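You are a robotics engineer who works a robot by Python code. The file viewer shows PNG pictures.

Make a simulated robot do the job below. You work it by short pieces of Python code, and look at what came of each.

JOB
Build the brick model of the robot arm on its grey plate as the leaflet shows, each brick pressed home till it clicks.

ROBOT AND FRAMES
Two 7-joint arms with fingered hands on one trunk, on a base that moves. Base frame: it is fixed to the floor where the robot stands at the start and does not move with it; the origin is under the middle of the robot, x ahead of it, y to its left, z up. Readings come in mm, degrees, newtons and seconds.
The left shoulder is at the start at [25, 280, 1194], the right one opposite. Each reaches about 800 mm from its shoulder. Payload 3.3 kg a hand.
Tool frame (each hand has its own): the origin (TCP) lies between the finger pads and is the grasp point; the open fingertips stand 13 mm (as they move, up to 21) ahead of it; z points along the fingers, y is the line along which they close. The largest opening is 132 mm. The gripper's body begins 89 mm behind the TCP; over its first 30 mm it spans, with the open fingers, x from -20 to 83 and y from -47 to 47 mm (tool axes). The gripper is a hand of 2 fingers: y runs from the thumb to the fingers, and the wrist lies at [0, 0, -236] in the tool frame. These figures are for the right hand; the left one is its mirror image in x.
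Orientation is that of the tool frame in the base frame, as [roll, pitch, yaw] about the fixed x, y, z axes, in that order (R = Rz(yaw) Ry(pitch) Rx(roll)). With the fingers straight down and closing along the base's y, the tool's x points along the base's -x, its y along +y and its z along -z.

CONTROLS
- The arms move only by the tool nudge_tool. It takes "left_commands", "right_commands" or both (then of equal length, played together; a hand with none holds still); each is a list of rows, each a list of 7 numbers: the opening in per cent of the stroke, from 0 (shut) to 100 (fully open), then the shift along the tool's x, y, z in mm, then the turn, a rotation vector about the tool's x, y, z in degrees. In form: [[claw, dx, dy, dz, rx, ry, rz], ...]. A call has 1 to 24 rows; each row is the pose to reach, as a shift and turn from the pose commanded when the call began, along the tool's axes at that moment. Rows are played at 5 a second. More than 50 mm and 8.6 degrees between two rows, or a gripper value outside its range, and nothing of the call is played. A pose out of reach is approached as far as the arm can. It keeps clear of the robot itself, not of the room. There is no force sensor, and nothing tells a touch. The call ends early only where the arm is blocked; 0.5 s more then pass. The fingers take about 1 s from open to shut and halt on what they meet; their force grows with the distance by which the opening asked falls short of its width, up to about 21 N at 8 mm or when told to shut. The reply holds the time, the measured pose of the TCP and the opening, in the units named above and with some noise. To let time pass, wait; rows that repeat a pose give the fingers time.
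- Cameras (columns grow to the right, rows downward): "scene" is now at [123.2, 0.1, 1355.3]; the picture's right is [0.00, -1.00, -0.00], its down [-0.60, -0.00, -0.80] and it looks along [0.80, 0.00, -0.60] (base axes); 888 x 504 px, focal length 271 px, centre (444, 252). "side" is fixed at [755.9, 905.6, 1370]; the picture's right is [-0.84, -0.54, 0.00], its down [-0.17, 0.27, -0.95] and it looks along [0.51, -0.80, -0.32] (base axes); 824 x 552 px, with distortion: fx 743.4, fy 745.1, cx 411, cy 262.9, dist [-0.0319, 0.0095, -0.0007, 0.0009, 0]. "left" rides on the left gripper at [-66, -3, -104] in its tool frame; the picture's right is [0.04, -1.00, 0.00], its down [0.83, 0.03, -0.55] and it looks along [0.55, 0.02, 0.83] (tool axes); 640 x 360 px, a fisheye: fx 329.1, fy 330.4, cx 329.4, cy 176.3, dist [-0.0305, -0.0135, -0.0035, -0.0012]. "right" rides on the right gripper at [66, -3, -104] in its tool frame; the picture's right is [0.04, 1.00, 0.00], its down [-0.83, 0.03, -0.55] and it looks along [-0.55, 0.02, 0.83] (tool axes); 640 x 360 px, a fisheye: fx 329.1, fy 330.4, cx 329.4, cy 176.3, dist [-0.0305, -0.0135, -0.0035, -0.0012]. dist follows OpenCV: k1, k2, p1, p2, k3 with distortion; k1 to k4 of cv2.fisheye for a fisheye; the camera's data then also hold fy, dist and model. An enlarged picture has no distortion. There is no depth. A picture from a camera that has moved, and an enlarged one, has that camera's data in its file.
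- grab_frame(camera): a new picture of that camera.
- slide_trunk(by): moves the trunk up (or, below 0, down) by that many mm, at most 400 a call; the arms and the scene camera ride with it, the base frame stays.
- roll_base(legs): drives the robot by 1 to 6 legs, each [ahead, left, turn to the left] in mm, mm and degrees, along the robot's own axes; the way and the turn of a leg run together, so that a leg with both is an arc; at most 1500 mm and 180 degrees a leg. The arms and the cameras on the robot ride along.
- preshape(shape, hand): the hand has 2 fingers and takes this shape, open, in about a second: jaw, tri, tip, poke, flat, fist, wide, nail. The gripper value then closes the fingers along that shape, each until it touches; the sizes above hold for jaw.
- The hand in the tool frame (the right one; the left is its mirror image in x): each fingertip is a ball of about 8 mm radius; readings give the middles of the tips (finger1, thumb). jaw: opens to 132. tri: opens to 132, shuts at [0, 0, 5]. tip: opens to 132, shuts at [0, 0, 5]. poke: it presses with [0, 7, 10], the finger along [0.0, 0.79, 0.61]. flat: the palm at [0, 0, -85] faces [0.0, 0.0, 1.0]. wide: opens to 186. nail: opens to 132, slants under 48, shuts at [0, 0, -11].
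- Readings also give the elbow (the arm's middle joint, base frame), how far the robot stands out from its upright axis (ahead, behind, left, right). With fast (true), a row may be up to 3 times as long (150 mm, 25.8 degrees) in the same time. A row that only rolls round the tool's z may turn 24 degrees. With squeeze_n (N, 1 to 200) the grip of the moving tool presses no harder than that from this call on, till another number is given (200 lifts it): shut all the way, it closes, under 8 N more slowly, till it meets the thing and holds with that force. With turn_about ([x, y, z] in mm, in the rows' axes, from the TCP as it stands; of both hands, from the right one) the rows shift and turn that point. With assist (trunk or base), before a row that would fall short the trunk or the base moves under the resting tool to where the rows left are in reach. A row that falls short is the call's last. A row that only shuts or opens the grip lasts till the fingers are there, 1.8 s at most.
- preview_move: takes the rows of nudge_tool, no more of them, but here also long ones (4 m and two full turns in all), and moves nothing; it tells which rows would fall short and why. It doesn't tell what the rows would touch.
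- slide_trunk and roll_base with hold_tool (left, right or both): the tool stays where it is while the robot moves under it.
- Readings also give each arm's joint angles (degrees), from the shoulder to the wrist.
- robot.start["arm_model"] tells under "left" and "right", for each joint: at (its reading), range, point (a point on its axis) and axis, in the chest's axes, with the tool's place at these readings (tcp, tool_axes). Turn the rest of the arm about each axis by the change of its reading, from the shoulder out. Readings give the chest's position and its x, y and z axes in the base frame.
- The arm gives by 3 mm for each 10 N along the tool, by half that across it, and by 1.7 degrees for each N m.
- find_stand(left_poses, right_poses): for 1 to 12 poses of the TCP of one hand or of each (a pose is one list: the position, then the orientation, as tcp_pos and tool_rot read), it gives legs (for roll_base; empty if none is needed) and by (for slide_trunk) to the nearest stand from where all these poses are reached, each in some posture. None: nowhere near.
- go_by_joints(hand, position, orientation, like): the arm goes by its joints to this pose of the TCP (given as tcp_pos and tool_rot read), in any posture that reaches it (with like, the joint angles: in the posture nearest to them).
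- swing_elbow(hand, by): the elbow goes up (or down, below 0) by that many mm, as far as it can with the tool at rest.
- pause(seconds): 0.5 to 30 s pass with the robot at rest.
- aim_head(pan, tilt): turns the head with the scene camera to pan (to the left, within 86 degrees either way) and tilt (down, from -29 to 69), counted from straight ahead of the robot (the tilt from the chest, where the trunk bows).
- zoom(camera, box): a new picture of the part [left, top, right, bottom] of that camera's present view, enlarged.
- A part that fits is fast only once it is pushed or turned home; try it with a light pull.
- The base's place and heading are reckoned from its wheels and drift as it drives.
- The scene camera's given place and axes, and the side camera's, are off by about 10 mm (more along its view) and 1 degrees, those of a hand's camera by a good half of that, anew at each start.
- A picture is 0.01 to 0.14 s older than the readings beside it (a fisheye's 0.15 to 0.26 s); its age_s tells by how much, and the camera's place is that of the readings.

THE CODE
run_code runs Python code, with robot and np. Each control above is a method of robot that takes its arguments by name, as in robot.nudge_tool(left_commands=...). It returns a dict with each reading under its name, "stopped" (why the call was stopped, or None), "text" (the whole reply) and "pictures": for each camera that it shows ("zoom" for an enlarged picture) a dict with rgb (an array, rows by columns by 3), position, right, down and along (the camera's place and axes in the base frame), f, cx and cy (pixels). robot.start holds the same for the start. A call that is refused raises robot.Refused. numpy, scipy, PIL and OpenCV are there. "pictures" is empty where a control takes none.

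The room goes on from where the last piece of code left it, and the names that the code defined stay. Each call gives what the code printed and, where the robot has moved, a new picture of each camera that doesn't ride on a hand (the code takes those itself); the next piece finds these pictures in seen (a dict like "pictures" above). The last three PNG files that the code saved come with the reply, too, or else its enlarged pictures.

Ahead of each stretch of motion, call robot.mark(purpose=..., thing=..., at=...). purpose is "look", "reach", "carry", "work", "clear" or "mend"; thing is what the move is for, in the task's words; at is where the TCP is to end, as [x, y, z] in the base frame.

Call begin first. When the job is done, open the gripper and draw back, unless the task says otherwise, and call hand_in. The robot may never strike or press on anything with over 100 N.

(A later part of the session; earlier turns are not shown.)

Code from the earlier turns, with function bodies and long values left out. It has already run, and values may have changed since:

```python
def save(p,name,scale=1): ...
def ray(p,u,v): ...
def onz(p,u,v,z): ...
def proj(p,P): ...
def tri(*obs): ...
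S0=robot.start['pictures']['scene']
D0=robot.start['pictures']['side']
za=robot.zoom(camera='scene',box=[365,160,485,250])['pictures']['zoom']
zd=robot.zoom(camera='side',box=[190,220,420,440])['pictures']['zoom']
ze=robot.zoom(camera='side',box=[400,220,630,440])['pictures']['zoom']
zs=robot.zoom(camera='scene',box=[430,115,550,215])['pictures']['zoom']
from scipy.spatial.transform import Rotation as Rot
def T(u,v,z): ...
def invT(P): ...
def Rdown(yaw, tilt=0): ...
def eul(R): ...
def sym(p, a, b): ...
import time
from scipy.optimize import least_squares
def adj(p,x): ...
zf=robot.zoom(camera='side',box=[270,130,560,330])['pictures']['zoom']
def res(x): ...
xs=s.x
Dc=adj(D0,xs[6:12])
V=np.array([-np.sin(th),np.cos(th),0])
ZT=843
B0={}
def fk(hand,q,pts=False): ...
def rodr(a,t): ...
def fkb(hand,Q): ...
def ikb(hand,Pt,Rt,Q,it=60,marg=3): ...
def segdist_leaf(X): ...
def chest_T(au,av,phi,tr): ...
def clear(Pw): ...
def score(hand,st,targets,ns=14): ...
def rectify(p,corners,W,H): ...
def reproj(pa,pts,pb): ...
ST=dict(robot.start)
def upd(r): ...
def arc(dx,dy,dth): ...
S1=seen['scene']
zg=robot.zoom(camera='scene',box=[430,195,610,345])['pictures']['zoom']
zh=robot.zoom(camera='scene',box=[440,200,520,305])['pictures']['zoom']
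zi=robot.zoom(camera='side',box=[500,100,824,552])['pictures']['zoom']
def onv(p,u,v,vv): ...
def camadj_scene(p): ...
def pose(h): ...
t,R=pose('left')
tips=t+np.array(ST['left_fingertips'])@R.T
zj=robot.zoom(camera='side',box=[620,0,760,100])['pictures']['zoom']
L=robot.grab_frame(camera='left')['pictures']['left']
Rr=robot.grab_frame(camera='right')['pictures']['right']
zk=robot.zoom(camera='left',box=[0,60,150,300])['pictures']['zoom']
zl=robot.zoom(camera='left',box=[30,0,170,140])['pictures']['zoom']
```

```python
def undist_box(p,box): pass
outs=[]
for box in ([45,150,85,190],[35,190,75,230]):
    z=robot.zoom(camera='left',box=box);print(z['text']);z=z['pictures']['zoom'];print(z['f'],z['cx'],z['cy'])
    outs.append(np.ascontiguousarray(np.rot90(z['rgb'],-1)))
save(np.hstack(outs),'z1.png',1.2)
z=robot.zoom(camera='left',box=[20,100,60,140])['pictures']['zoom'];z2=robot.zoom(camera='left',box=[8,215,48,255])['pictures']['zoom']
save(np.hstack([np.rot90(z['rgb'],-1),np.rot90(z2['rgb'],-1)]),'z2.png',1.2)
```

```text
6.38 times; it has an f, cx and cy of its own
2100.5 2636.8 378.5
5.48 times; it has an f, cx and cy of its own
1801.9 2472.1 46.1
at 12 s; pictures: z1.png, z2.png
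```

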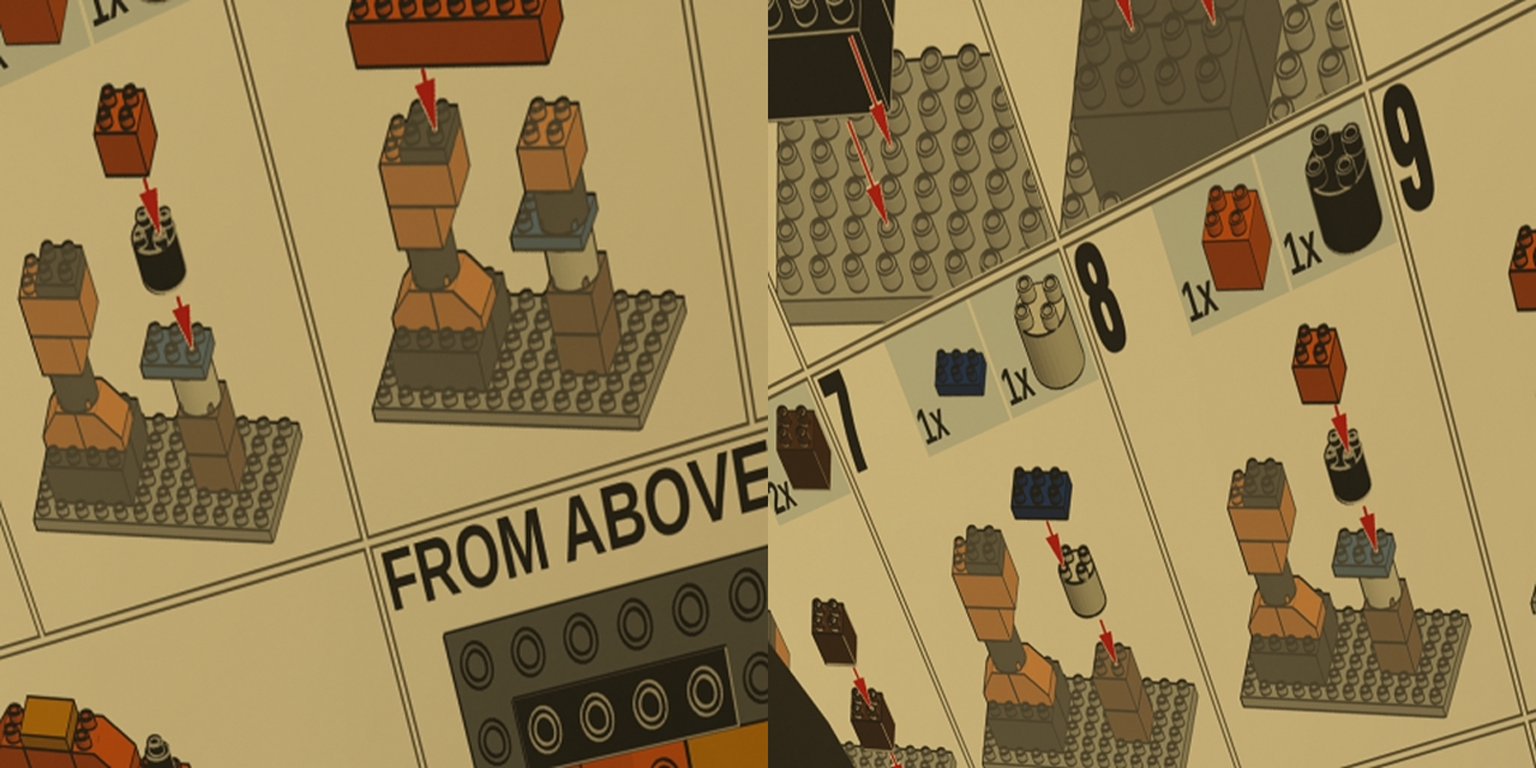

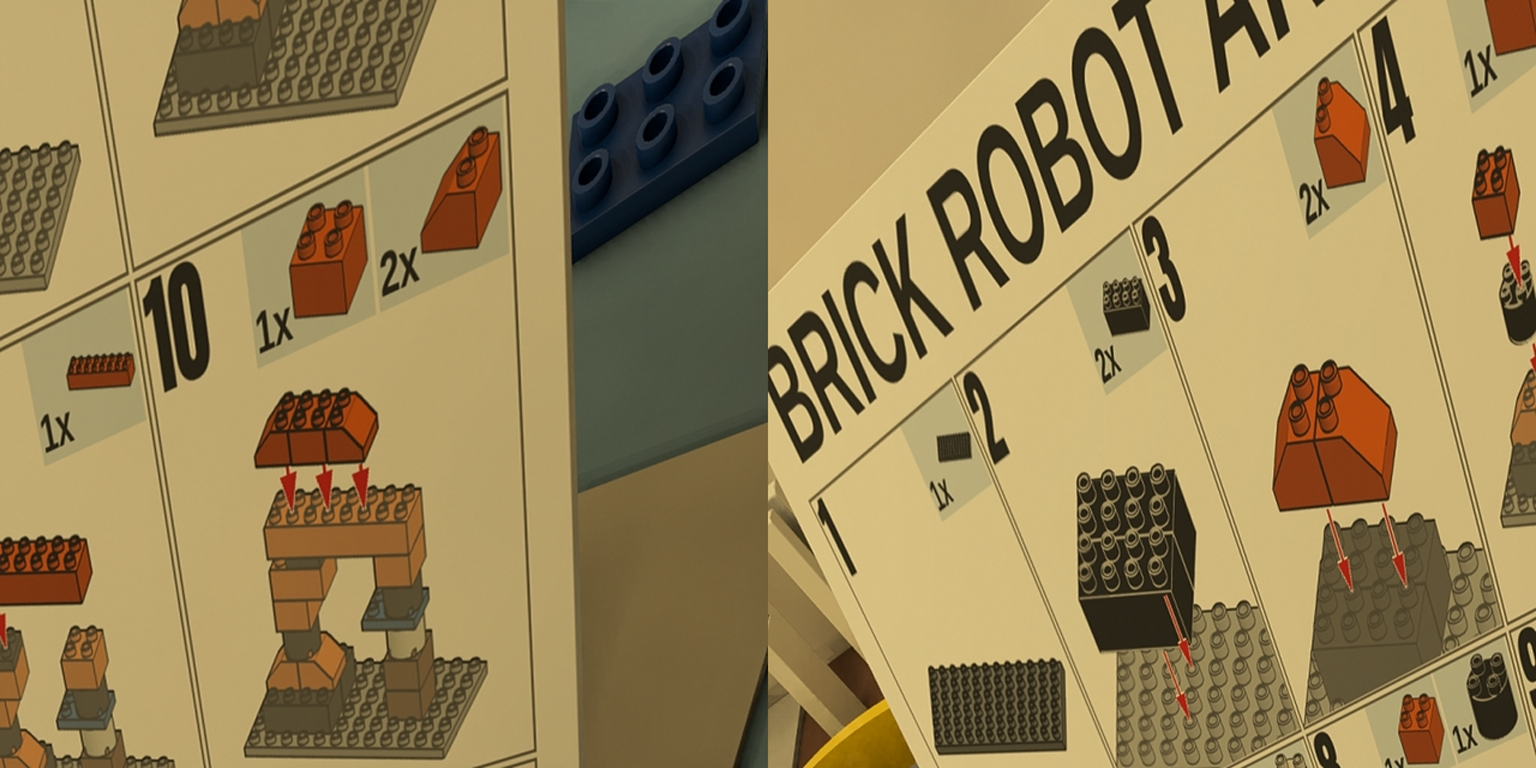

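```python
def madj(p,x):
    # correction x in the camera's own axes
    B=np.array([p['right'],p['down'],p['along']]).T
    return adj(p,np.r_[B@x[:3],B@x[3:6]])
def zk_(u,v): return (v/2,639-u/2)   # undo rot90 and x2
OBS=[ # (cam,stand,pic,u,v,name)
('scene',0,za,463,415,'FL'),('side',0,D0,620,446,'FL'),('left',1,zk,*zk_(517,457),'FL'),
('side',0,D0,543,241,'FR'),('scene',1,zg,1091/1.5,707/1.5,'FR'),('left',1,zl,723/1.5,541/1.5,'FR'),
('side',0,D0,287,236,'BR'),('scene',1,zg,803/1.5,93/1.5,'BR'),
('scene',0,zs,616,398,'tile'),('side',0,ze,438,170,'tile'),('scene',1,zg,457/1.5,595/1.5,'tile'),('left',1,zl,660/1.5,924/1.5,'tile'),
('scene',0,zs,187,104,'LTL'),('side',0,zf,654/1.5,273/1.5,'LTL'),('left',1,zk,*zk_(459,182),'LTL'),
('scene',0,zs,589,41,'LTR'),('side',0,zf,685/1.5,59/1.5,'LTR'),('scene',1,zg,619/1.5,32/1.5,'LTR'),
('scene',0,zs,661,364,'LBR'),('scene',1,zg,604/1.5,544/1.5,'LBR'),('left',1,zl,610/1.5,831/1.5,'LBR'),
('scene',0,za,510,188,'LbackL'),('side',0,ze,111,362,'LbackL'),('side',0,ze,146,130,'LbackR'),('left',1,zl,378/1.5,763/1.5,'LbackR'),
('scene',0,za,630,273,'LBL'),('side',0,ze,428,370,'LBL'),
('scene',0,za,451,110,'p1'),('side',0,zd,346,326,'p1'),('scene',0,za,499,139,'p2'),('side',0,zd,499,326,'p2'),
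('side',0,zd,551,105,'b1x1'),('left',1,zl,207/1.5,717/1.5,'b1x1'),
('scene',1,zg,751/1.5,520/1.5,'bpl'),('left',1,zl,570/1.5,716/1.5,'bpl'),
('scene',0,S0,437,358,'legL'),('left',1,L,332/1.5,208/1.5,'legL'),('scene',0,S0,541,304,'legR'),('scene',1,S1,531,425,'legR'),
('side',0,zj,184,423,'tip0'),('side',0,zj,522,412,'tip1')]
pn=sorted({o[5] for o in OBS if not o[5].startswith('tip')});ci={'scene':0,'side':6,'left':12}
Hh=dict(FL=0,FR=0,BR=0,tile=6.4,LBR=3,LbackL=2,LbackR=2,LBL=3,p1=6.4,p2=6.4,b1x1=23.5,bpl=11)
def res2(x):
    r=list(x[:18]/np.array([8,8,12,.8,.8,.8]*2+[5,5,6,.5,.5,.5]))+list(x[18:21]/[12,12,.7])
    P=dict(zip(pn,x[22:].reshape(-1,3)));P['tip0'],P['tip1']=tips
    Rd=Rot.from_euler('z',x[20],degrees=True);c=np.array([721,-557,0])
    for cam,st,p,u,v,n in OBS:
        X=P[n]
        if st==0 and not n.startswith('tip') or cam=='side': X=Rd.apply(X-c)+c+[x[18],x[19],0]
        q=madj(p,x[ci[cam]:ci[cam]+6]);e=proj(q,X)[0]-[u,v]
        r+=list(e/max(1.0,p['f']/1000))
    for n,h in Hh.items(): r.append((P[n][2]-h-x[21])/1)
    r+=[P['legL'][2]/3,P['legR'][2]/3,(np.linalg.norm(P['p1']-P['p2'])-96)/1.5]
    return np.array(r)
P0=[tri(*[(o[2],o[3],o[4]) for o in OBS if o[5]==n])[0] for n in pn]
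s=least_squares(res2,np.r_[np.zeros(21),843,np.ravel(P0)],loss='soft_l1');xb=s.x
print(xb[:22].reshape(-1)[:6],xb[6:12],xb[12:18],xb[18:22],np.sqrt(np.mean(s.fun**2)))
PB=dict(zip(pn,xb[22:].reshape(-1,3)))
for n in pn: print(n,invT(PB[n]))
```

```text
[ -9.2  -8.8 -11.3   1.1  -0.8   1.4] [ 4.3 -0.9  8.4 -0.2  0.6  0.1] [ 3.7 -1.4 11.8  0.1  0.2 -0.3] [ 11.9  -7.3   0.1 853.5] 0.6486501571050701
BR [ 576.6 -844.9  853.3]
FL [-15.4  14.9 852.1]
FR [ -19.9 -838.2  853.6]
LBL [  88.8 -179.1  856.8]
LBR [  85.9 -597.3  858.2]
LTL [ 237.3 -180.2 1118.8]
LTR [ 233.9 -597.3 1118.2]
LbackL [ 279.2 -180.7  855.9]
LbackR [ 277.  -594.4  856. ]
b1x1 [ 375.3 -599.6  876.1]
bpl [ 100.  -686.6  864. ]
legL [ 33.3 -10.2  -0.4]
legR [  24.7 -804.7    0.2]
p1 [ 463.7 -217.2  859.1]
p2 [ 367.8 -217.8  860.5]
tile [  49.  -507.5  859.6]
at 12 s; pictures: none, as the robot has not moved
```

```python
F0=T(-17,15,0);th=np.radians(29.2);U=np.array([np.cos(th),np.sin(th),0]);V=np.array([-np.sin(th),np.cos(th),0]);ZT=853
x,y,h=ST['robot x, y, heading'];print(invT([x,y,0]),h-29.2)
g=T(-160,-440,0);Rb=Rot.from_euler('z',h,degrees=True);d=Rb.inv().apply(g-[x,y,0]);print(d)
robot.mark(purpose='reach',thing='bricks on the blue table',at=[float(a) for a in np.array(ST['left_tcp_pos'])+g-[x,y,0]])
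r=upd(robot.roll_base(legs=[[float(d[0]),float(d[1]),0]]));print(r['text'])
x,y,h=ST['robot x, y, heading'];print(invT([x,y,0]),h-29.2)
L=robot.grab_frame(camera='left')['pictures']['left'];save(L,'z1.png',1.5)
```

```text
[-511.1 -450.5    0. ] -69.9
[110.8 333.3   0. ]
clock: 14.3
left_tcp_pos: [1400.4, -528.5, 1238.7]
left_tool_rot: [-180.0, -0.2, 139.0]
left_grip_width: 132.2
left_shape: jaw
left_fingertips: [[-0.2, 74.7, 4.6], [-0.5, -74.8, 5.4]]
left_joint angles: [133.3, 9.1, -110.3, 87.7, -80.2, 42.8, -105.4]
left_elbow: [1402.2, -311.4, 1534.3]
right_tcp_pos: [1247.1, -793.4, 1176.2]
right_tool_rot: [-180.0, -0.1, 139.0]
right_grip_width: 131.9
right_shape: jaw
right_fingertips: [[-0.3, 74.8, 5.2], [-0.1, -74.1, 4.8]]
right_joint angles: [119.5, 9.4, -110.3, 74.1, -84.1, 31.7, 61.2]
right_elbow: [1033.6, -791.5, 1477.8]
trunk travel left (down, up): [-625.0, 136.0]
robot x, y, heading: [1021.9, -376.0, -40.9]
stands out: [492.0, 293.0, 366.0, 372.0]
chest position: [1023.5, -382.6, 1343.7]
chest axes: [[0.7549, -0.6557, -0.0074], [0.6558, 0.755, -0.0005], [0.006, -0.0045, 1.0]]
head pan, tilt: [72.0, 41.9]
[-160.6 -439.2    0. ] -70.1
at 14 s; pictures: scene, side, z1.png
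```

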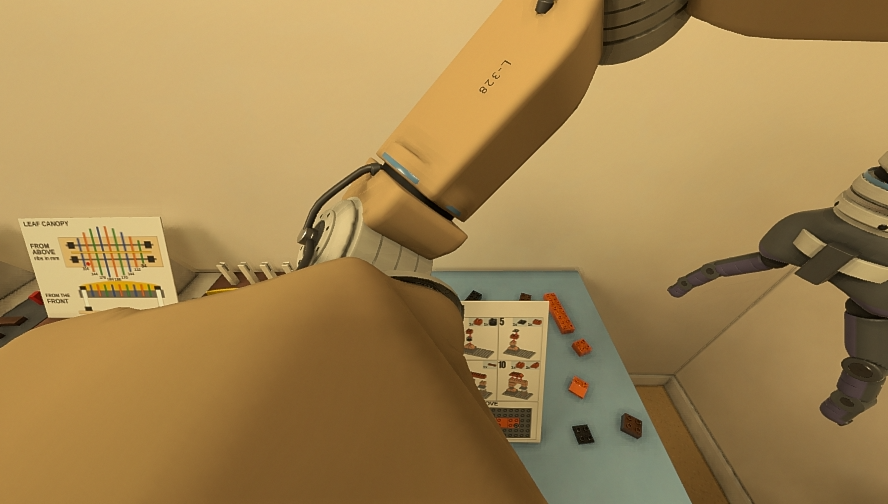

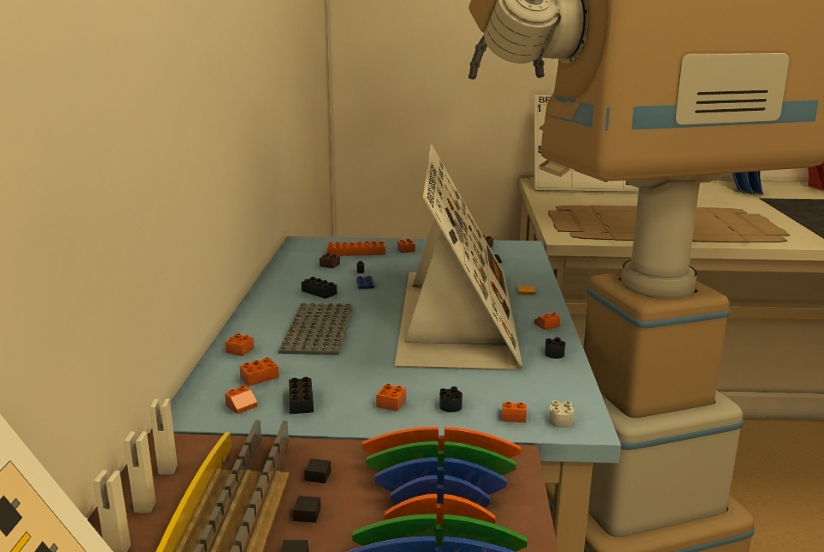

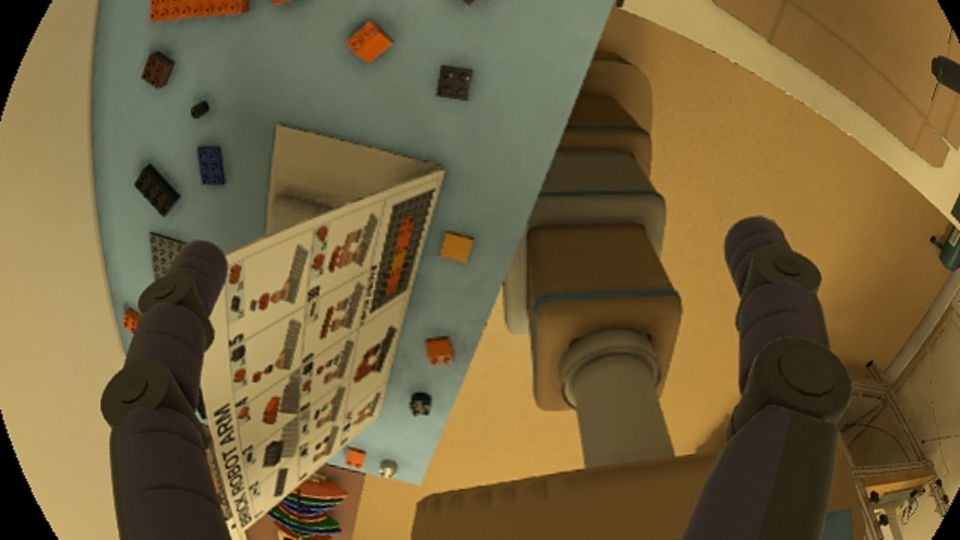

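```python
lib=r'''
import numpy as np, cv2
from scipy.spatial.transform import Rotation as Rot
from scipy.ndimage import map_coordinates, gaussian_filter1d
DIM=dict(p=16.0,gap=0.1,H=19.2,h=6.4,rs=4.7,ri=3.1,hs=4.6,lip=3.4,rr=15.9,r1=7.9)
def H4(R=None,t=None):
    M=np.eye(4)
    if R is not None: M[:3,:3]=R
    if t is not None: M[:3,3]=t
    return M
def Rz(a): return Rot.from_euler('z',a,degrees=True).as_matrix()
def XYZ(x,y,z,yaw=0): return H4(Rz(yaw),[x,y,z])
def dH(x): return H4(Rot.from_rotvec(np.radians(x[3:6])).as_matrix(),x[:3])
def H6(M): return np.r_[M[:3,3],np.degrees(Rot.from_matrix(M[:3,:3]).as_rotvec())]
def E6(M): return np.r_[M[:3,3],Rot.from_matrix(M[:3,:3]).as_euler('xyz',degrees=True)]
def ap(M,P): return np.asarray(P)@M[:3,:3].T+M[:3,3]
inv=np.linalg.inv
# kinds: (nx,ny,height key,form); origin at the middle of the bottom; slope falls toward +x
KIND={'2x2':(2,2,'H','box'),'2x3':(3,2,'H','box'),'2x4':(4,2,'H','box'),'2x8':(8,2,'H','box'),'p2x2':(2,2,'h','box'),'p2x3':(3,2,'h','box'),
'tile':(2,2,'h','tile'),'slope':(2,2,'H','slope'),'rnd':(2,2,'H','round'),'r1':(1,1,'H','round'),'plate':(12,6,'h','box')}
def geom(kind,D=None):
    D=D or DIM;nx,ny,hk,form=KIND[kind];p=D['p'];h=D[hk];a=nx*p/2-D['gap'];b=ny*p/2-D['gap']
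    studs=[((i-(nx-1)/2)*p,(j-(ny-1)/2)*p) for i in range(nx) for j in range(ny)]
    if form=='tile': studs=[]
    if form=='slope': studs=[s for s in studs if s[0]<0]
    segs=[];polys=[];cyl=[];circ=[]
    if form=='round':
        r=D['rr'] if nx==2 else D['r1'];cyl.append((0,0,r,0,h));circ+=[(0,0,h,r,'body'),(0,0,0,r,'bot')]
    else:
        prof=[(-a,0),(a,0),(a,D['lip']),(D.get('sx',0),h),(-a,h)] if form=='slope' else [(-a,0),(a,0),(a,h),(-a,h)]
        N=[(0,1,0,b),(0,-1,0,b)]
        for k,(x,z) in enumerate(prof):
            x2,z2=prof[(k+1)%len(prof)]
            segs+=[((x,-b,z),(x,b,z)),((x,-b,z),(x2,-b,z2)),((x,b,z),(x2,b,z2))]
            n=np.array([z2-z,0,x-x2]);n=n/np.linalg.norm(n);N.append((*n,n@[x,0,z]))
        polys.append(np.array(N,float))
    for x,y in studs:
        cyl.append((x,y,D['rs'],h,h+D['hs']));circ+=[(x,y,h+D['hs'],D['rs'],'so'),(x,y,h+D['hs'],D['ri'],'si'),(x,y,h,D['rs'],'sb')]
    return dict(segs=segs,polys=polys,cyl=cyl,circ=circ,h=h,a=a,b=b)
def samples(kind,cam_local,step=1.0,D=None,nc=20):
    g=geom(kind,D);g0=geom(kind);P=[];Tn=[];L=[]
    for (A,B),(A0,B0) in zip(g['segs'],g0['segs']):
        A=np.array(A,float);B=np.array(B,float);l=np.linalg.norm(np.subtract(B0,A0));n=max(2,int(l/step));s=(np.arange(n)+.5)/n
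        s=s[(s*l>0.7)&((1-s)*l>0.7)]
        P.append(A+s[:,None]*(B-A));Tn.append(np.tile((B-A)/np.linalg.norm(B-A),(len(s),1)));L+=['bot' if A[2]==0 and B[2]==0 else 'body']*len(s)
    for x,y,z,r,l in g['circ']:
        n=nc if r<6 else int(4*nc*round(r)/16);t=np.arange(n)*2*np.pi/n
        P.append(np.c_[x+r*np.cos(t),y+r*np.sin(t),np.full(n,z)]);Tn.append(np.c_[-np.sin(t),np.cos(t),np.zeros(n)]);L+=[l]*n
    for x,y,r,z0,z1 in g['cyl']:
        d=np.array([cam_local[0]-x,cam_local[1]-y]);dl=np.linalg.norm(d)
        a0=np.arctan2(d[1],d[0]);da=np.arccos(min(1,r/max(dl,1e-6)));n=3 if r<6 else 14
        for sg in(1,-1):
            zz=z0+(z1-z0)*(np.arange(n)+1)/(n+1)
            P.append(np.c_[np.full(n,x+r*np.cos(a0+sg*da)),np.full(n,y+r*np.sin(a0+sg*da)),zz]);Tn.append(np.tile([0,0,1.],(n,1)));L+=['ss' if r<6 else 'body']*n
    return np.vstack(P),np.vstack(Tn),np.array(L)
def hidden(P,C,parts,caps=(),eps=0.06):
    # P world points, C camera centre, parts [(kind,M)]
    hid=np.zeros(len(P),bool)
    for kind,M in parts:
        g=geom(kind);Mi=inv(M);p=ap(Mi,P);c=ap(Mi,C);d=c-p
        for N in g['polys']:
            f0=p@N[:,:3].T-N[:,3]+eps;df=d@N[:,:3].T;df=np.where(abs(df)<1e-9,1e-9,df);t=-f0/df
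            t0=np.maximum(np.where(df<0,t,-1e9).max(1),0);t1=np.minimum(np.where(df>0,t,1e9).min(1),1);hid|=t1>t0
        if g['cyl']:
            Cy=np.array(g['cyl'],float);qx=p[:,:1]-Cy[:,0];qy=p[:,1:2]-Cy[:,1]
            A=(d[:,0]**2+d[:,1]**2)[:,None]+1e-9;B=qx*d[:,:1]+qy*d[:,1:2];Cc=qx**2+qy**2-(Cy[:,2]-eps)**2
            dis=B*B-A*Cc;sq=np.sqrt(np.maximum(dis,0));dz=d[:,2:3];dz=np.where(abs(dz)<1e-9,1e-9,dz)
            ta=(Cy[:,3]-eps-p[:,2:3])/dz;tb=(Cy[:,4]-eps-p[:,2:3])/dz
            t0=np.maximum(np.maximum((-B-sq)/A,np.minimum(ta,tb)),0);t1=np.minimum(np.minimum((-B+sq)/A,np.maximum(ta,tb)),1)
            hid|=((dis>0)&(t1>t0)).any(1)
    for A,B,r in caps:
        for s in np.linspace(0,1,max(2,int(np.linalg.norm(B-A)/3))):
            X=A+s*(B-A);d=C-P;t=np.clip(((X-P)*d).sum(1)/(d*d).sum(1),0,1)
            hid|=np.linalg.norm(P+t[:,None]*d-X,axis=1)<r
    return hid
def pj(im,Cm,P):
    c=(P-Cm[:3,3])@Cm[:3,:3]
    return np.c_[im['f']*c[:,0]/c[:,2]+im['cx'],im.get('fy',im['f'])*c[:,1]/c[:,2]+im['cy']]-im.get('off',0.5)
def prep(im,sig=1.0):
    k=('g',sig)
    if k not in im:
        I=np.sqrt(im['rgb'].astype(np.float32)+4)*16
        I=cv2.GaussianBlur(I,(0,0),sig)
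        im[k]=(cv2.Sobel(I,cv2.CV_32F,1,0,ksize=3)/8,cv2.Sobel(I,cv2.CV_32F,0,1,ksize=3)/8)
    return im[k]
def remap(G,X,Y):
    sh=X.shape;X=X.reshape(-1).astype(np.float32);Y=Y.reshape(-1).astype(np.float32)
    return np.stack([map_coordinates(G[...,c],[Y,X],order=1,mode='constant') for c in range(3)],-1).reshape(*sh,3)
def visible(im,Cm,parts,occl=(),caps=(),skip=(),step=1.0,nc=20):
    C=Cm[:3,3];out=[]
    for k,(kind,M) in enumerate(parts):
        cl=ap(inv(M),C);P,Tn,L=samples(kind,cl,step,nc=nc);Pw=ap(M,P);uv=pj(im,Cm,Pw);h,w=im['rgb'].shape[:2]
        ok=(uv[:,0]>4)&(uv[:,0]<w-5)&(uv[:,1]>4)&(uv[:,1]<h-5)&~np.isin(L,skip)&((Pw-C)@Cm[:3,2]>10)
        i=np.nonzero(ok)[0]
        if len(i): i=i[~hidden(Pw[i],C,list(parts)+list(occl),caps)]
        out.append((Pw[i],Tn[i]@M[:3,:3].T,L[i],np.full(len(i),k),i))
    return [np.concatenate([o[j] for o in out]) for j in range(5)]
def match(im,Cm,P,Tn,R,sig=1.0,thr=1.0):
    uv=pj(im,Cm,P);t=pj(im,Cm,P+0.05*Tn)-uv;t/=np.linalg.norm(t,axis=1)[:,None]+1e-12;n=np.c_[-t[:,1],t[:,0]]
    gx,gy=prep(im,sig);ds=0.5 if R<8 else 1.0;s=np.arange(-np.ceil(R),np.ceil(R)+ds/2,ds);g=0
    for a in(-1.5,0,1.5):
        X=uv[:,:1]+a*t[:,:1]+s*n[:,:1];Y=uv[:,1:]+a*t[:,1:]+s*n[:,1:]
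        g=g+remap(gx,X,Y)*n[:,0,None,None]+remap(gy,X,Y)*n[:,1,None,None]
    g=np.linalg.norm(g,axis=2)/3/np.sqrt(3)
    pk=np.zeros_like(g);pk[:,1:-1]=g[:,1:-1]*((g[:,1:-1]>=g[:,:-2])&(g[:,1:-1]>=g[:,2:]))
    k=(np.sqrt(pk)*np.exp(-0.5*(s/(0.7*R))**2)).argmax(1).clip(1,len(s)-2);i=np.arange(len(k))
    a,b,c=g[i,k-1],g[i,k],g[i,k+1];off=s[k]+ds*np.clip(0.5*(a-c)/np.minimum(a-2*b+c,-1e-9),-1,1)
    st=pk[i,k];w=np.where(st>thr,np.minimum(st/(4*thr),1),0)
    return uv+off[:,None]*n,n,w,off
def fit(views,model,x0,prior=None,Rs=(2,1.2,0.8,0.5,0.4),skip=(),thr=0.8,step=1.0,nc=20):
    # model(x,view)->(Cm, M of the group, parts in the group, occluders, capsules); Rs: search ranges in mm
    x=np.array(x0,float)
    for Rm in Rs:
        data=[]
        for v in views:
            Cm,M,parts,occl,caps=model(x,v);P,Tn,L,K,_=visible(v,Cm,[(k,M@m) for k,m in parts],occl,caps,skip,step,nc)
            if len(P)<5: continue
            sc=v['f']/np.median((P-Cm[:3,3])@Cm[:3,2]);R=max(2.0,Rm*sc)
            q,n,w,off=match(v,Cm,P,Tn,R,1.0 if R<12 else 2.0,thr);data.append((v,ap(inv(M),P),q,n,w,max(0.5,R/5),sc))
        def rf(x):
            o=[]
            for v,Pl,q,n,w,c,sc in data:
                Cm,M=model(x,v)[:2];o.append(((pj(v,Cm,ap(M,Pl))-q)*n).sum(1))
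            return np.concatenate(o)
        W=np.concatenate([d[4] for d in data]);c=np.concatenate([np.full(len(d[4]),d[5]) for d in data])
        for it in range(5):
            r=rf(x);J=np.stack([(rf(x+1e-3*e)-r)/1e-3 for e in np.eye(len(x))],1)
            ww=W/(1+(r/(c*(2 if it==0 else 1)))**2)**(1 if it<2 else 1.5)/4
            A=J.T@(J*ww[:,None])+1e-6*np.eye(len(x));b=J.T@(ww*r)
            if prior is not None: A=A+np.diag(1/np.square(prior));b=b+(x-x0)/np.square(prior)
            x=x-np.linalg.solve(A,b)
    r=rf(x);inl=(abs(r)<1.2)&(W>0)
    return x,dict(n=len(r),inl=round(float(inl.mean()),2),rms=round(float(np.sqrt(np.mean(r[inl]**2))),2),sd=np.sqrt(np.diag(np.linalg.inv(A))))
def overlay(im,Cm,parts,occl=(),caps=(),scale=1.0,col=(0,255,0),img=None,step=1.0):
    if img is None:
        img=(255*(im['rgb']/255.)**0.7).astype(np.uint8)
        if scale!=1: img=cv2.resize(img,None,fx=scale,fy=scale,interpolation=cv2.INTER_CUBIC)
    P=visible(im,Cm,parts,occl,caps,step=step)[0]
    for u,v in (pj(im,Cm,P)+.5)*scale-.5:
        i,j=int(round(v)),int(round(u))
        if 0<=i<img.shape[0]-1 and 0<=j<img.shape[1]-1: img[i:i+2,j:j+2]=col
    return img
def coarse(im,Cm,kind,M0,rng=15,yaws=(0,),stp=1.0,occl=(),caps=(),skip=('sb',)):
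    sc=im['f']/((M0[:3,3]-Cm[:3,3])@Cm[:3,2]);gx,gy=prep(im,round(max(1.0,0.4*stp*sc),1));best=[]
    o=np.arange(-rng,rng+.01,stp);G=np.array([(a,b,0) for a in o for b in o]);h,w=gx.shape[:2]
    for y in yaws:
        M=M0@XYZ(0,0,0,y);P,Tn,L,K,_=visible(im,Cm,[(kind,M)],occl,caps,skip,step=2.0,nc=10)
        if len(P)<5: continue
        uv=pj(im,Cm,P);t=pj(im,Cm,P+0.05*Tn)-uv;t/=np.linalg.norm(t,axis=1)[:,None]+1e-12;n=np.c_[-t[:,1],t[:,0]]
        q=np.rint(pj(im,Cm,(P[None]+G[:,None]).reshape(-1,3))).astype(int).reshape(len(G),len(P),2)
        X=q[...,0].clip(0,w-1);Y=q[...,1].clip(0,h-1)
        g=np.linalg.norm(gx[Y,X]*n[:,0,None]+gy[Y,X]*n[:,1,None],axis=2);s=np.sqrt(g).mean(1);k=s.argmax()
        best.append((s[k],H4(None,G[k])@M))
    return max(best,key=lambda b:b[0])[::-1]
'''
open('vlib.py','w').write(lib);exec(lib)
TW=H4(np.array([U,V,[0,0,1]]).T,F0);WT=inv(TW)   # table frame <-> base
def camH(p):
    R=np.array([p['right'],p['down'],p['along']]).T;R=Rot.from_matrix(R).as_matrix();return WT@H4(R,p['position'])
t0=time.time();Hs=[camH(robot.grab_frame(camera='left')['pictures']['left']) for i in range(12)];print(time.time()-t0)
np.set_printoptions(precision=2,suppress=True,linewidth=160)
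E=np.array([E6(h) for h in Hs]);print(E.mean(0),E.std(0))
def toolH(h='left'): t,R=pose(h);return WT@H4(R,t)
print(E6(toolH()),inv(toolH())@Hs[0])
z=robot.zoom(camera='left',box=[280,130,380,230]);print(z['text'],z['pictures']['zoom']['f'],z.keys())
z=robot.zoom(camera='left',box=[230,80,430,280]);print(z['text'],z['pictures']['zoom']['f'])
save(np.zeros((8,8,3),np.uint8),'z1.png')
```

```text
10.055625677108765
[ 116.28 -821.51 1344.    146.29   -0.03 -162.44] [0. 0. 0. 0. 0. 0.]
[  95.43 -756.93 1238.7  -180.     -0.2   109.8 ] [[   0.04    0.83    0.55  -67.45]
 [  -1.      0.03    0.02   -2.26]
 [  -0.     -0.55    0.83 -105.54]
 [   0.      0.      0.      1.  ]]
6.28 times; it has an f, cx and cy of its own 2067.1 dict_keys(['stopped', 'text', '6.28 times; it has an f, cx and cy of its own', 'pictures'])
2.97 times; it has an f, cx and cy of its own 977.8
at 14 s; pictures: z1.png
```

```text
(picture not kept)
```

```python
FK=np.array([[329.1,0,329.4],[0,330.4,176.3],[0,0,1]]);FD=np.array([-0.0305,-0.0135,-0.0035,-0.0012])
XM=dH(xb[12:18]*0.7)
LAST={}
def camnow():
    p=robot.grab_frame(camera='left')['pictures']['left'];LAST['C']=camH(p);LAST['p']=p;return LAST['C']
def hz(P,half):
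    # enlarged left-camera picture round the point P (table frame), half = half size in mm
    C=LAST['C']@XM;c=ap(inv(C),P);x,y=c[:2]/c[2];hw=max(half/c[2],0.155)
    def f(pts): return cv2.fisheye.distortPoints(np.array([pts],float),FK,FD)[0]
    m=f([[x,y]])[0];lo,hi=2,300
    for i in range(20):
        s=(lo+hi)/2;q=cv2.fisheye.undistortPoints(np.array([[m+[a*s,b*s] for a in(-1,0,1) for b in(-1,0,1)]]),FK,FD)[0]
        if (q.max(0)-q.min(0)).max()/2>hw or not np.all(np.isfinite(q)) or abs(q).max()>5: hi=s
        else: lo=s
    box=[float(np.clip(m[0]-s,0,630)),float(np.clip(m[1]-s,0,350)),float(np.clip(m[0]+s,10,640)),float(np.clip(m[1]+s,10,360))]
    z=robot.zoom(camera='left',box=box)['pictures']['zoom'];z['C']=camH(z);z['cam']='left';return z
# side camera pose in the table frame (first guess from the joint fit)
Rd=H4(None,[721+xb[18],-557+xb[19],0])@XYZ(0,0,0,xb[20])@H4(None,[-721,557,0])
SC0=camH(D0);SC=WT@inv(Rd)@TW@SC0@dH(xb[6:12])
def sz(P,half=70):
    c=ap(inv(SC),P);u=743.4*c[0]/c[2]+411;v=745.1*c[1]/c[2]+262.9;s=max(743*half/c[2],46)
    z=robot.zoom(camera='side',box=[float(u-s*1.49),float(v-s),float(u+s*1.49),float(v+s)])['pictures']['zoom'];z['cam']='side';return z
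def onzW(im,C,u,v,z):
    d=C[:3,:3]@[(u+.5-im['cx'])/im['f'],(v+.5-im['cy'])/im['f'],1];return C[:3,3]+d*(z-C[2,3])/d[2]
KN=dict(slopeA='slope',o2x3='2x3',o2x2A='2x2',b2x4A='2x4',o2x2B='2x2',brndA='rnd',slopeB='slope',white='rnd',brndB='rnd',slopeC='slope',tile='tile',bplate='p2x2',brownB='2x2',o2x2C='2x2',o2x8='2x8',brownA='2x2',b1x1='r1',blue='p2x3',b2x4B='2x4',slopeD='slope')
SYM={'slope':360,'2x3':180,'2x2':90,'2x4':180,'rnd':90,'tile':90,'p2x2':90,'2x8':180,'r1':1,'p2x3':180,'plate':180}
def fit_table(im,C,kind,M0,caps=(),free_z=False,Rs=(2,1.2,0.8,0.5),occl=()):
    def model(x,v): return C,H4(None,[x[0],x[1],x[3] if free_z else 0])@M0@XYZ(0,0,0,x[2]),[(kind,np.eye(4))],occl,caps
    x,info=fit([im],model,np.zeros(4),prior=np.array([20,20,20,20.]),Rs=Rs);return model(x,None)[1],info
BR={};C=camnow()@XM;ims=[]
for n in ['b2x4B','blue','b1x1','brownA','slopeD','bplate','tile','slopeC']:
    P=np.r_[B0[n][:2]+[-3,5],ZT];z=hz(P+[0,0,10],70)
    M,s=coarse(z,C,KN[n],XYZ(*P),rng=36,yaws=np.arange(0,SYM[KN[n]],6),stp=2)
    M,info=fit_table(z,C,KN[n],M);BR[n]=M;print(n,E6(M),info['inl'],info['rms'],z['f'])
    ims.append(cv2.resize(overlay(z,C,[(KN[n],M)],step=2),(400,400),interpolation=cv2.INTER_AREA))
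save(np.vstack([np.hstack(ims[:4]),np.hstack(ims[4:])]),'z1.png')
```

```text
b2x4B [ 457.92 -494.59  853.      0.      0.    145.56] 0.76 0.62 2064.1
blue [ 375.13 -544.78  853.      0.      0.    102.07] 0.81 0.58 2064.1
b1x1 [ 392.26 -615.4   853.      0.      0.     -0.2 ] 0.8 0.55 2067.1
brownA [ 461.77 -653.98  853.      0.      0.     69.07] 0.62 0.66 1928.0
slopeD [ 207.7  -725.52  853.      0.      0.    144.28] 0.74 0.63 2207.3
bplate [ 116.71 -706.16  853.      0.      0.      7.24] 0.58 0.65 2064.1
tile [  62.65 -524.17  853.      0.      0.     -0.12] 0.83 0.41 2067.1
slopeC [  42.42 -365.65  853.      0.      0.    -60.61] 0.79 0.59 2067.1
at 14 s; pictures: z1.png
```

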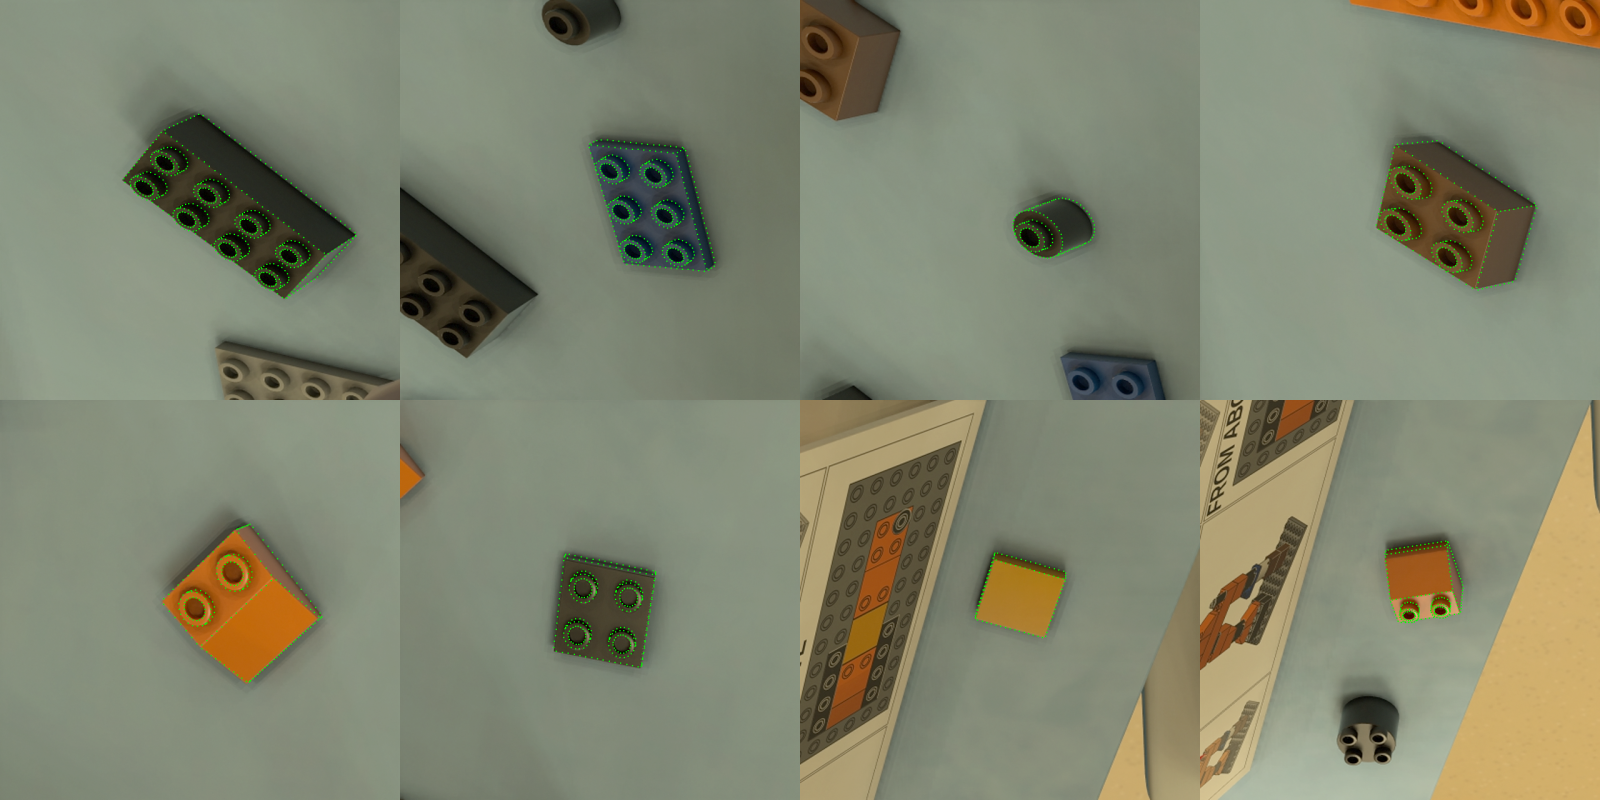

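```python
lib2=r'''
from scipy.spatial.transform import Slerp
def TP(u,v,z,psi,tilt=0): return H4(Rdown(psi,tilt).as_matrix(),[u,v,z])
def psi_of(M): return np.degrees(np.arctan2(-M[0,1],M[1,1]))
def chestH():
    R=Rot.from_matrix(np.array(ST['chest axes']).T).as_matrix();return WT@H4(R,ST['chest position'])
LEAF=dict(a=np.array([103,855.]),b=np.array([253,1120.]),v0=-195,v1=-615)
def segdist_leaf(X):
    a=LEAF['a'];d=LEAF['b']-a
    p=X[...,[0,2]]-a;s=np.clip(p@d/(d@d),0,1);r=np.linalg.norm(p-s[...,None]*d,axis=-1)
    dv=np.maximum(0,np.maximum(X[...,1]-LEAF['v0'],LEAF['v1']-X[...,1]))
    return np.hypot(r,dv)
def hand_clear(M,op=100):
    y=9+0.66*op
    pts=[(0,y,5,9),(0,-y,5,9),(0,max(y,40),-40,14),(0,-max(y,40),-40,14),(-66,0,-110,22),(0,20,-110,32),(0,-20,-110,32),(0,0,-160,45),(0,0,-200,45),(0,0,10,22)]
    A=np.array(pts,float);X=ap(M,A[:,:3]);return float((np.minimum(segdist_leaf(X),615-X[:,0])-A[:,3]).min())
def track(poses,q=None,Ch=None):
    Ch=chestH() if Ch is None else Ch;q=np.array(ST['left_joint angles'] if q is None else q,float)[None];out=[]
    for M in poses:
        Mc=inv(Ch)@M;q,e,P=ikb('left',Mc[None,:3,3],Mc[None,:3,:3],q,12,marg=1)
        Pw=ap(Ch,P[0]);out.append((q[0].copy(),e[0],clear(Pw[None])[0],Pw[3]))
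    return out
def path(wps,vmax=42,wmax=7.5,blend=40,vend=None,ramp=14):
    # wps: [u,v,z,psi,open(,tilt)] ; rounded corners, eased start and end ; returns rows in the same form
    W=np.array([list(w)+[0]*(6-len(w)) for w in wps],float);pts=[W[0]]
    ln=lambda d:max(np.linalg.norm(d[:3]),(abs(d[3])+abs(d[5]))*vmax/wmax,1e-6)
    bl=np.broadcast_to(blend,len(W)-2) if len(W)>2 else []
    for i in range(1,len(W)-1):
        a,b=W[i]-W[i-1],W[i+1]-W[i];A=W[i]-a*min(0.5,bl[i-1]/ln(a));B=W[i]+b*min(0.5,bl[i-1]/ln(b))
        pts+=[(1-t)**2*A+2*t*(1-t)*W[i]+t*t*B for t in np.linspace(0,1,9)]
    pts=np.array(pts+[W[-1]]);S=np.r_[0,np.cumsum([ln(d) for d in np.diff(pts,axis=0)])];Lt=S[-1];ve=ramp if vend is None else vend
    for n in range(1,200):
        k=np.arange(n);v=np.minimum(vmax,np.minimum(ramp*(k+1),ve*(n-k)))
        if v.sum()>=Lt-1e-9: break
    s=np.cumsum(v)/v.sum()*Lt
    return np.stack([np.interp(s,S,pts[:,j]) for j in range(6)],1)
def rehearse(rows,q=None,every=0,Ch=None):
    Ms=[TP(*r[:4],r[5]) for r in rows];o=track(Ms,q,Ch)
    print('rows',len(rows),'ikerr %.1f'%max(x[1] for x in o),'armclear %.0f'%min(x[2] for x in o),'handclear %.0f'%min(hand_clear(M,r[4]) for M,r in zip(Ms,rows)),'q',np.round(o[-1][0]),'elbow',np.round(o[-1][3]))
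    if every:
        for r,x in list(zip(rows,o))[::every]: print('   ',np.round(r[:4]),np.round(x[0]),round(x[1]),round(x[2]))
    return o[-1][0]
CMD={}
def cur():
    M=CMD['M'];ps=psi_of(M);ps+=360*round((CMD['psi']-ps)/360)
    ti=np.degrees(np.arctan2(M[:3,2]@[np.cos(np.radians(ps)),np.sin(np.radians(ps)),0],-M[2,2]))
    return [*M[:3,3],ps,CMD['op'],ti]
def torows(Ms,ops,M0): return [[float(np.clip(o,0,100))]+[float(a) for a in H6(inv(M0)@M)] for M,o in zip(Ms,ops)]
def send(Ms,ops,**kw):
    n=len(Ms);parts=np.array_split(np.arange(n),int(np.ceil(n/24)))
    for ix in parts:
        r=upd(robot.nudge_tool(left_commands=torows([Ms[i] for i in ix],[ops[i] for i in ix],CMD['M']),**kw))
        ps=CMD['psi']
        for i in ix: p=psi_of(Ms[i]);ps=p+360*round((ps-p)/360)
        CMD.update(M=Ms[ix[-1]].copy(),op=ops[ix[-1]],psi=ps);LAST['r']=r
        extra=[l for l in r['text'].split('\n') if not l.startswith(('clock','left_','right_','trunk','robot x','stands','chest','head'))]
        if extra or r.get('stopped'):
            print('!!',extra);status();raise RuntimeError('move ended early')
    return r
def go(rows,**kw): return send([TP(*r[:4],r[5]) for r in rows],[r[4] for r in rows],**kw)
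def status():
    M=toolH();q=np.array(ST['left_joint angles']);P=ap(chestH(),fkb('left',q[None])[2][0])
    print('t',ST['clock'],'tcp',M[:3,3],'psi %.2f'%psi_of(M),'meas-cmd',H6(inv(CMD['M'])@M),'w',ST['left_grip_width'],'tips',ST['left_fingertips'],'\n  q',q,'elbow',np.round(ap(WT,ST['left_elbow'])),'armclear %.0f'%clear(P[None])[0],'chest',chestH()[:3,3])
def mark(purpose,thing,P): robot.mark(purpose=purpose,thing=thing,at=[round(float(a),1) for a in ap(TW,np.array(P[:3],float))])
def preview(rows):
    st=max(1,int(np.ceil(len(rows)/24)));rr=list(rows[::-1][::st][::-1])
    print('preview:',robot.preview_move(left_commands=torows([TP(*r[:4],r[5]) for r in rr],[r[4] for r in rr],CMD['M']))['text'].split('\nleft fingertips')[0])
def pc(w): return w/132*100
'''
open('mlib.py','w').write(lib2);exec(lib2)
CMD.update(M=toolH(),op=100,psi=-70)
CMD['M']=TP(*CMD['M'][:3,3],psi_of(CMD['M']))
b=BR['b2x4B'][:3,3]
r1=path([cur(),[330,-680,1215,-55,80],[b[0],b[1],1080,-34.4,pc(62)],[b[0],b[1],ZT+85,-34.4,pc(62)]],blend=90)
q=rehearse(r1,every=2)
q=rehearse(path([r1[-1],[b[0],b[1],ZT+18,-34.4,40]]),q)
q=rehearse(path([[b[0],b[1],ZT+18,-34.4,40],[b[0],b[1],ZT+80,-34.4,40],[415,-277,ZT+80,-90,40],[415,-277,ZT+25,-90,40]]),q)
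q2=rehearse(path([[415,-277,ZT+25,-90,40],[415,-277,ZT+90,-90,40],[412,-84,ZT+90,0,40],[412,-84,ZT+18,0,40]]),q)
q2=rehearse(path([[415,-277,ZT+25,-90,40],[415,-277,ZT+90,-90,40],[412,-84,ZT+90,-180,40],[412,-84,ZT+18,-180,40]]),q)
preview(r1)
```

```text
rows 18 ikerr 81.4 armclear 106 handclear 81 q [ 114.   80. -146.   93.  -58.    3. -133.] elbow [ 397. -335. 1350.]
    [ 108. -753. 1237.  -69.] [ 133.   11. -111.   88.  -80.   42. -106.] 0 203
    [ 170. -732. 1231.  -65.] [ 133.   21. -114.   94.  -81.   39. -108.] 0 203
    [ 245. -708. 1224.  -61.] [ 135.   32. -121.   96.  -83.   37. -114.] 0 203
    [ 314. -675. 1208.  -55.] [ 139.   41. -129.   96.  -83.   34. -120.] 0 203
    [ 366. -626. 1176.  -49.] [ 142.   52. -137.  100.  -83.   28. -122.] 0 197
    [ 405. -571. 1136.  -43.] [ 147.   64. -146.  104.  -83.   20. -123.] 2 165
    [ 441. -519. 1088.  -37.] [ 141.   74. -146.   98.  -83.   12. -129.] 20 126
    [ 458. -495. 1017.  -34.] [ 137.   85. -146.   97.  -80.    2. -134.] 0 107
    [ 458. -495.  951.  -34.] [ 118.   81. -146.   94.  -62.    2. -133.] 0 107
rows 4 ikerr 0.0 armclear 108 handclear 81 q [  95.   71. -146.   85.  -39.    6. -129.] elbow [ 398. -376. 1329.]
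rows 12 ikerr 34.4 armclear 108 handclear 81 q [ -65.  118.  -46.  103.   19.    1. -171.] elbow [ 397. -385. 1377.]
rows 17 ikerr 30.9 armclear 120 handclear 115 q [-49.  86. -85.  70.  45.  12. -99.] elbow [ 365. -233. 1309.]
rows 17 ikerr 181.5 armclear 49 handclear 101 q [ -34.   72. -146.    3.   82.    4. -171.] elbow [ 335. -198. 1270.]
preview: left hand would fall short: row 12, 13, 14, 15 (row 12: joint 3, 5 at its end (1 is at the shoulder); short by 39.0 mm and 3.0 degrees; another posture of the arm reaches the last pose; with assist the robot looks for a place from which the rows are in reach)
at 14 s; pictures: scene, side
```

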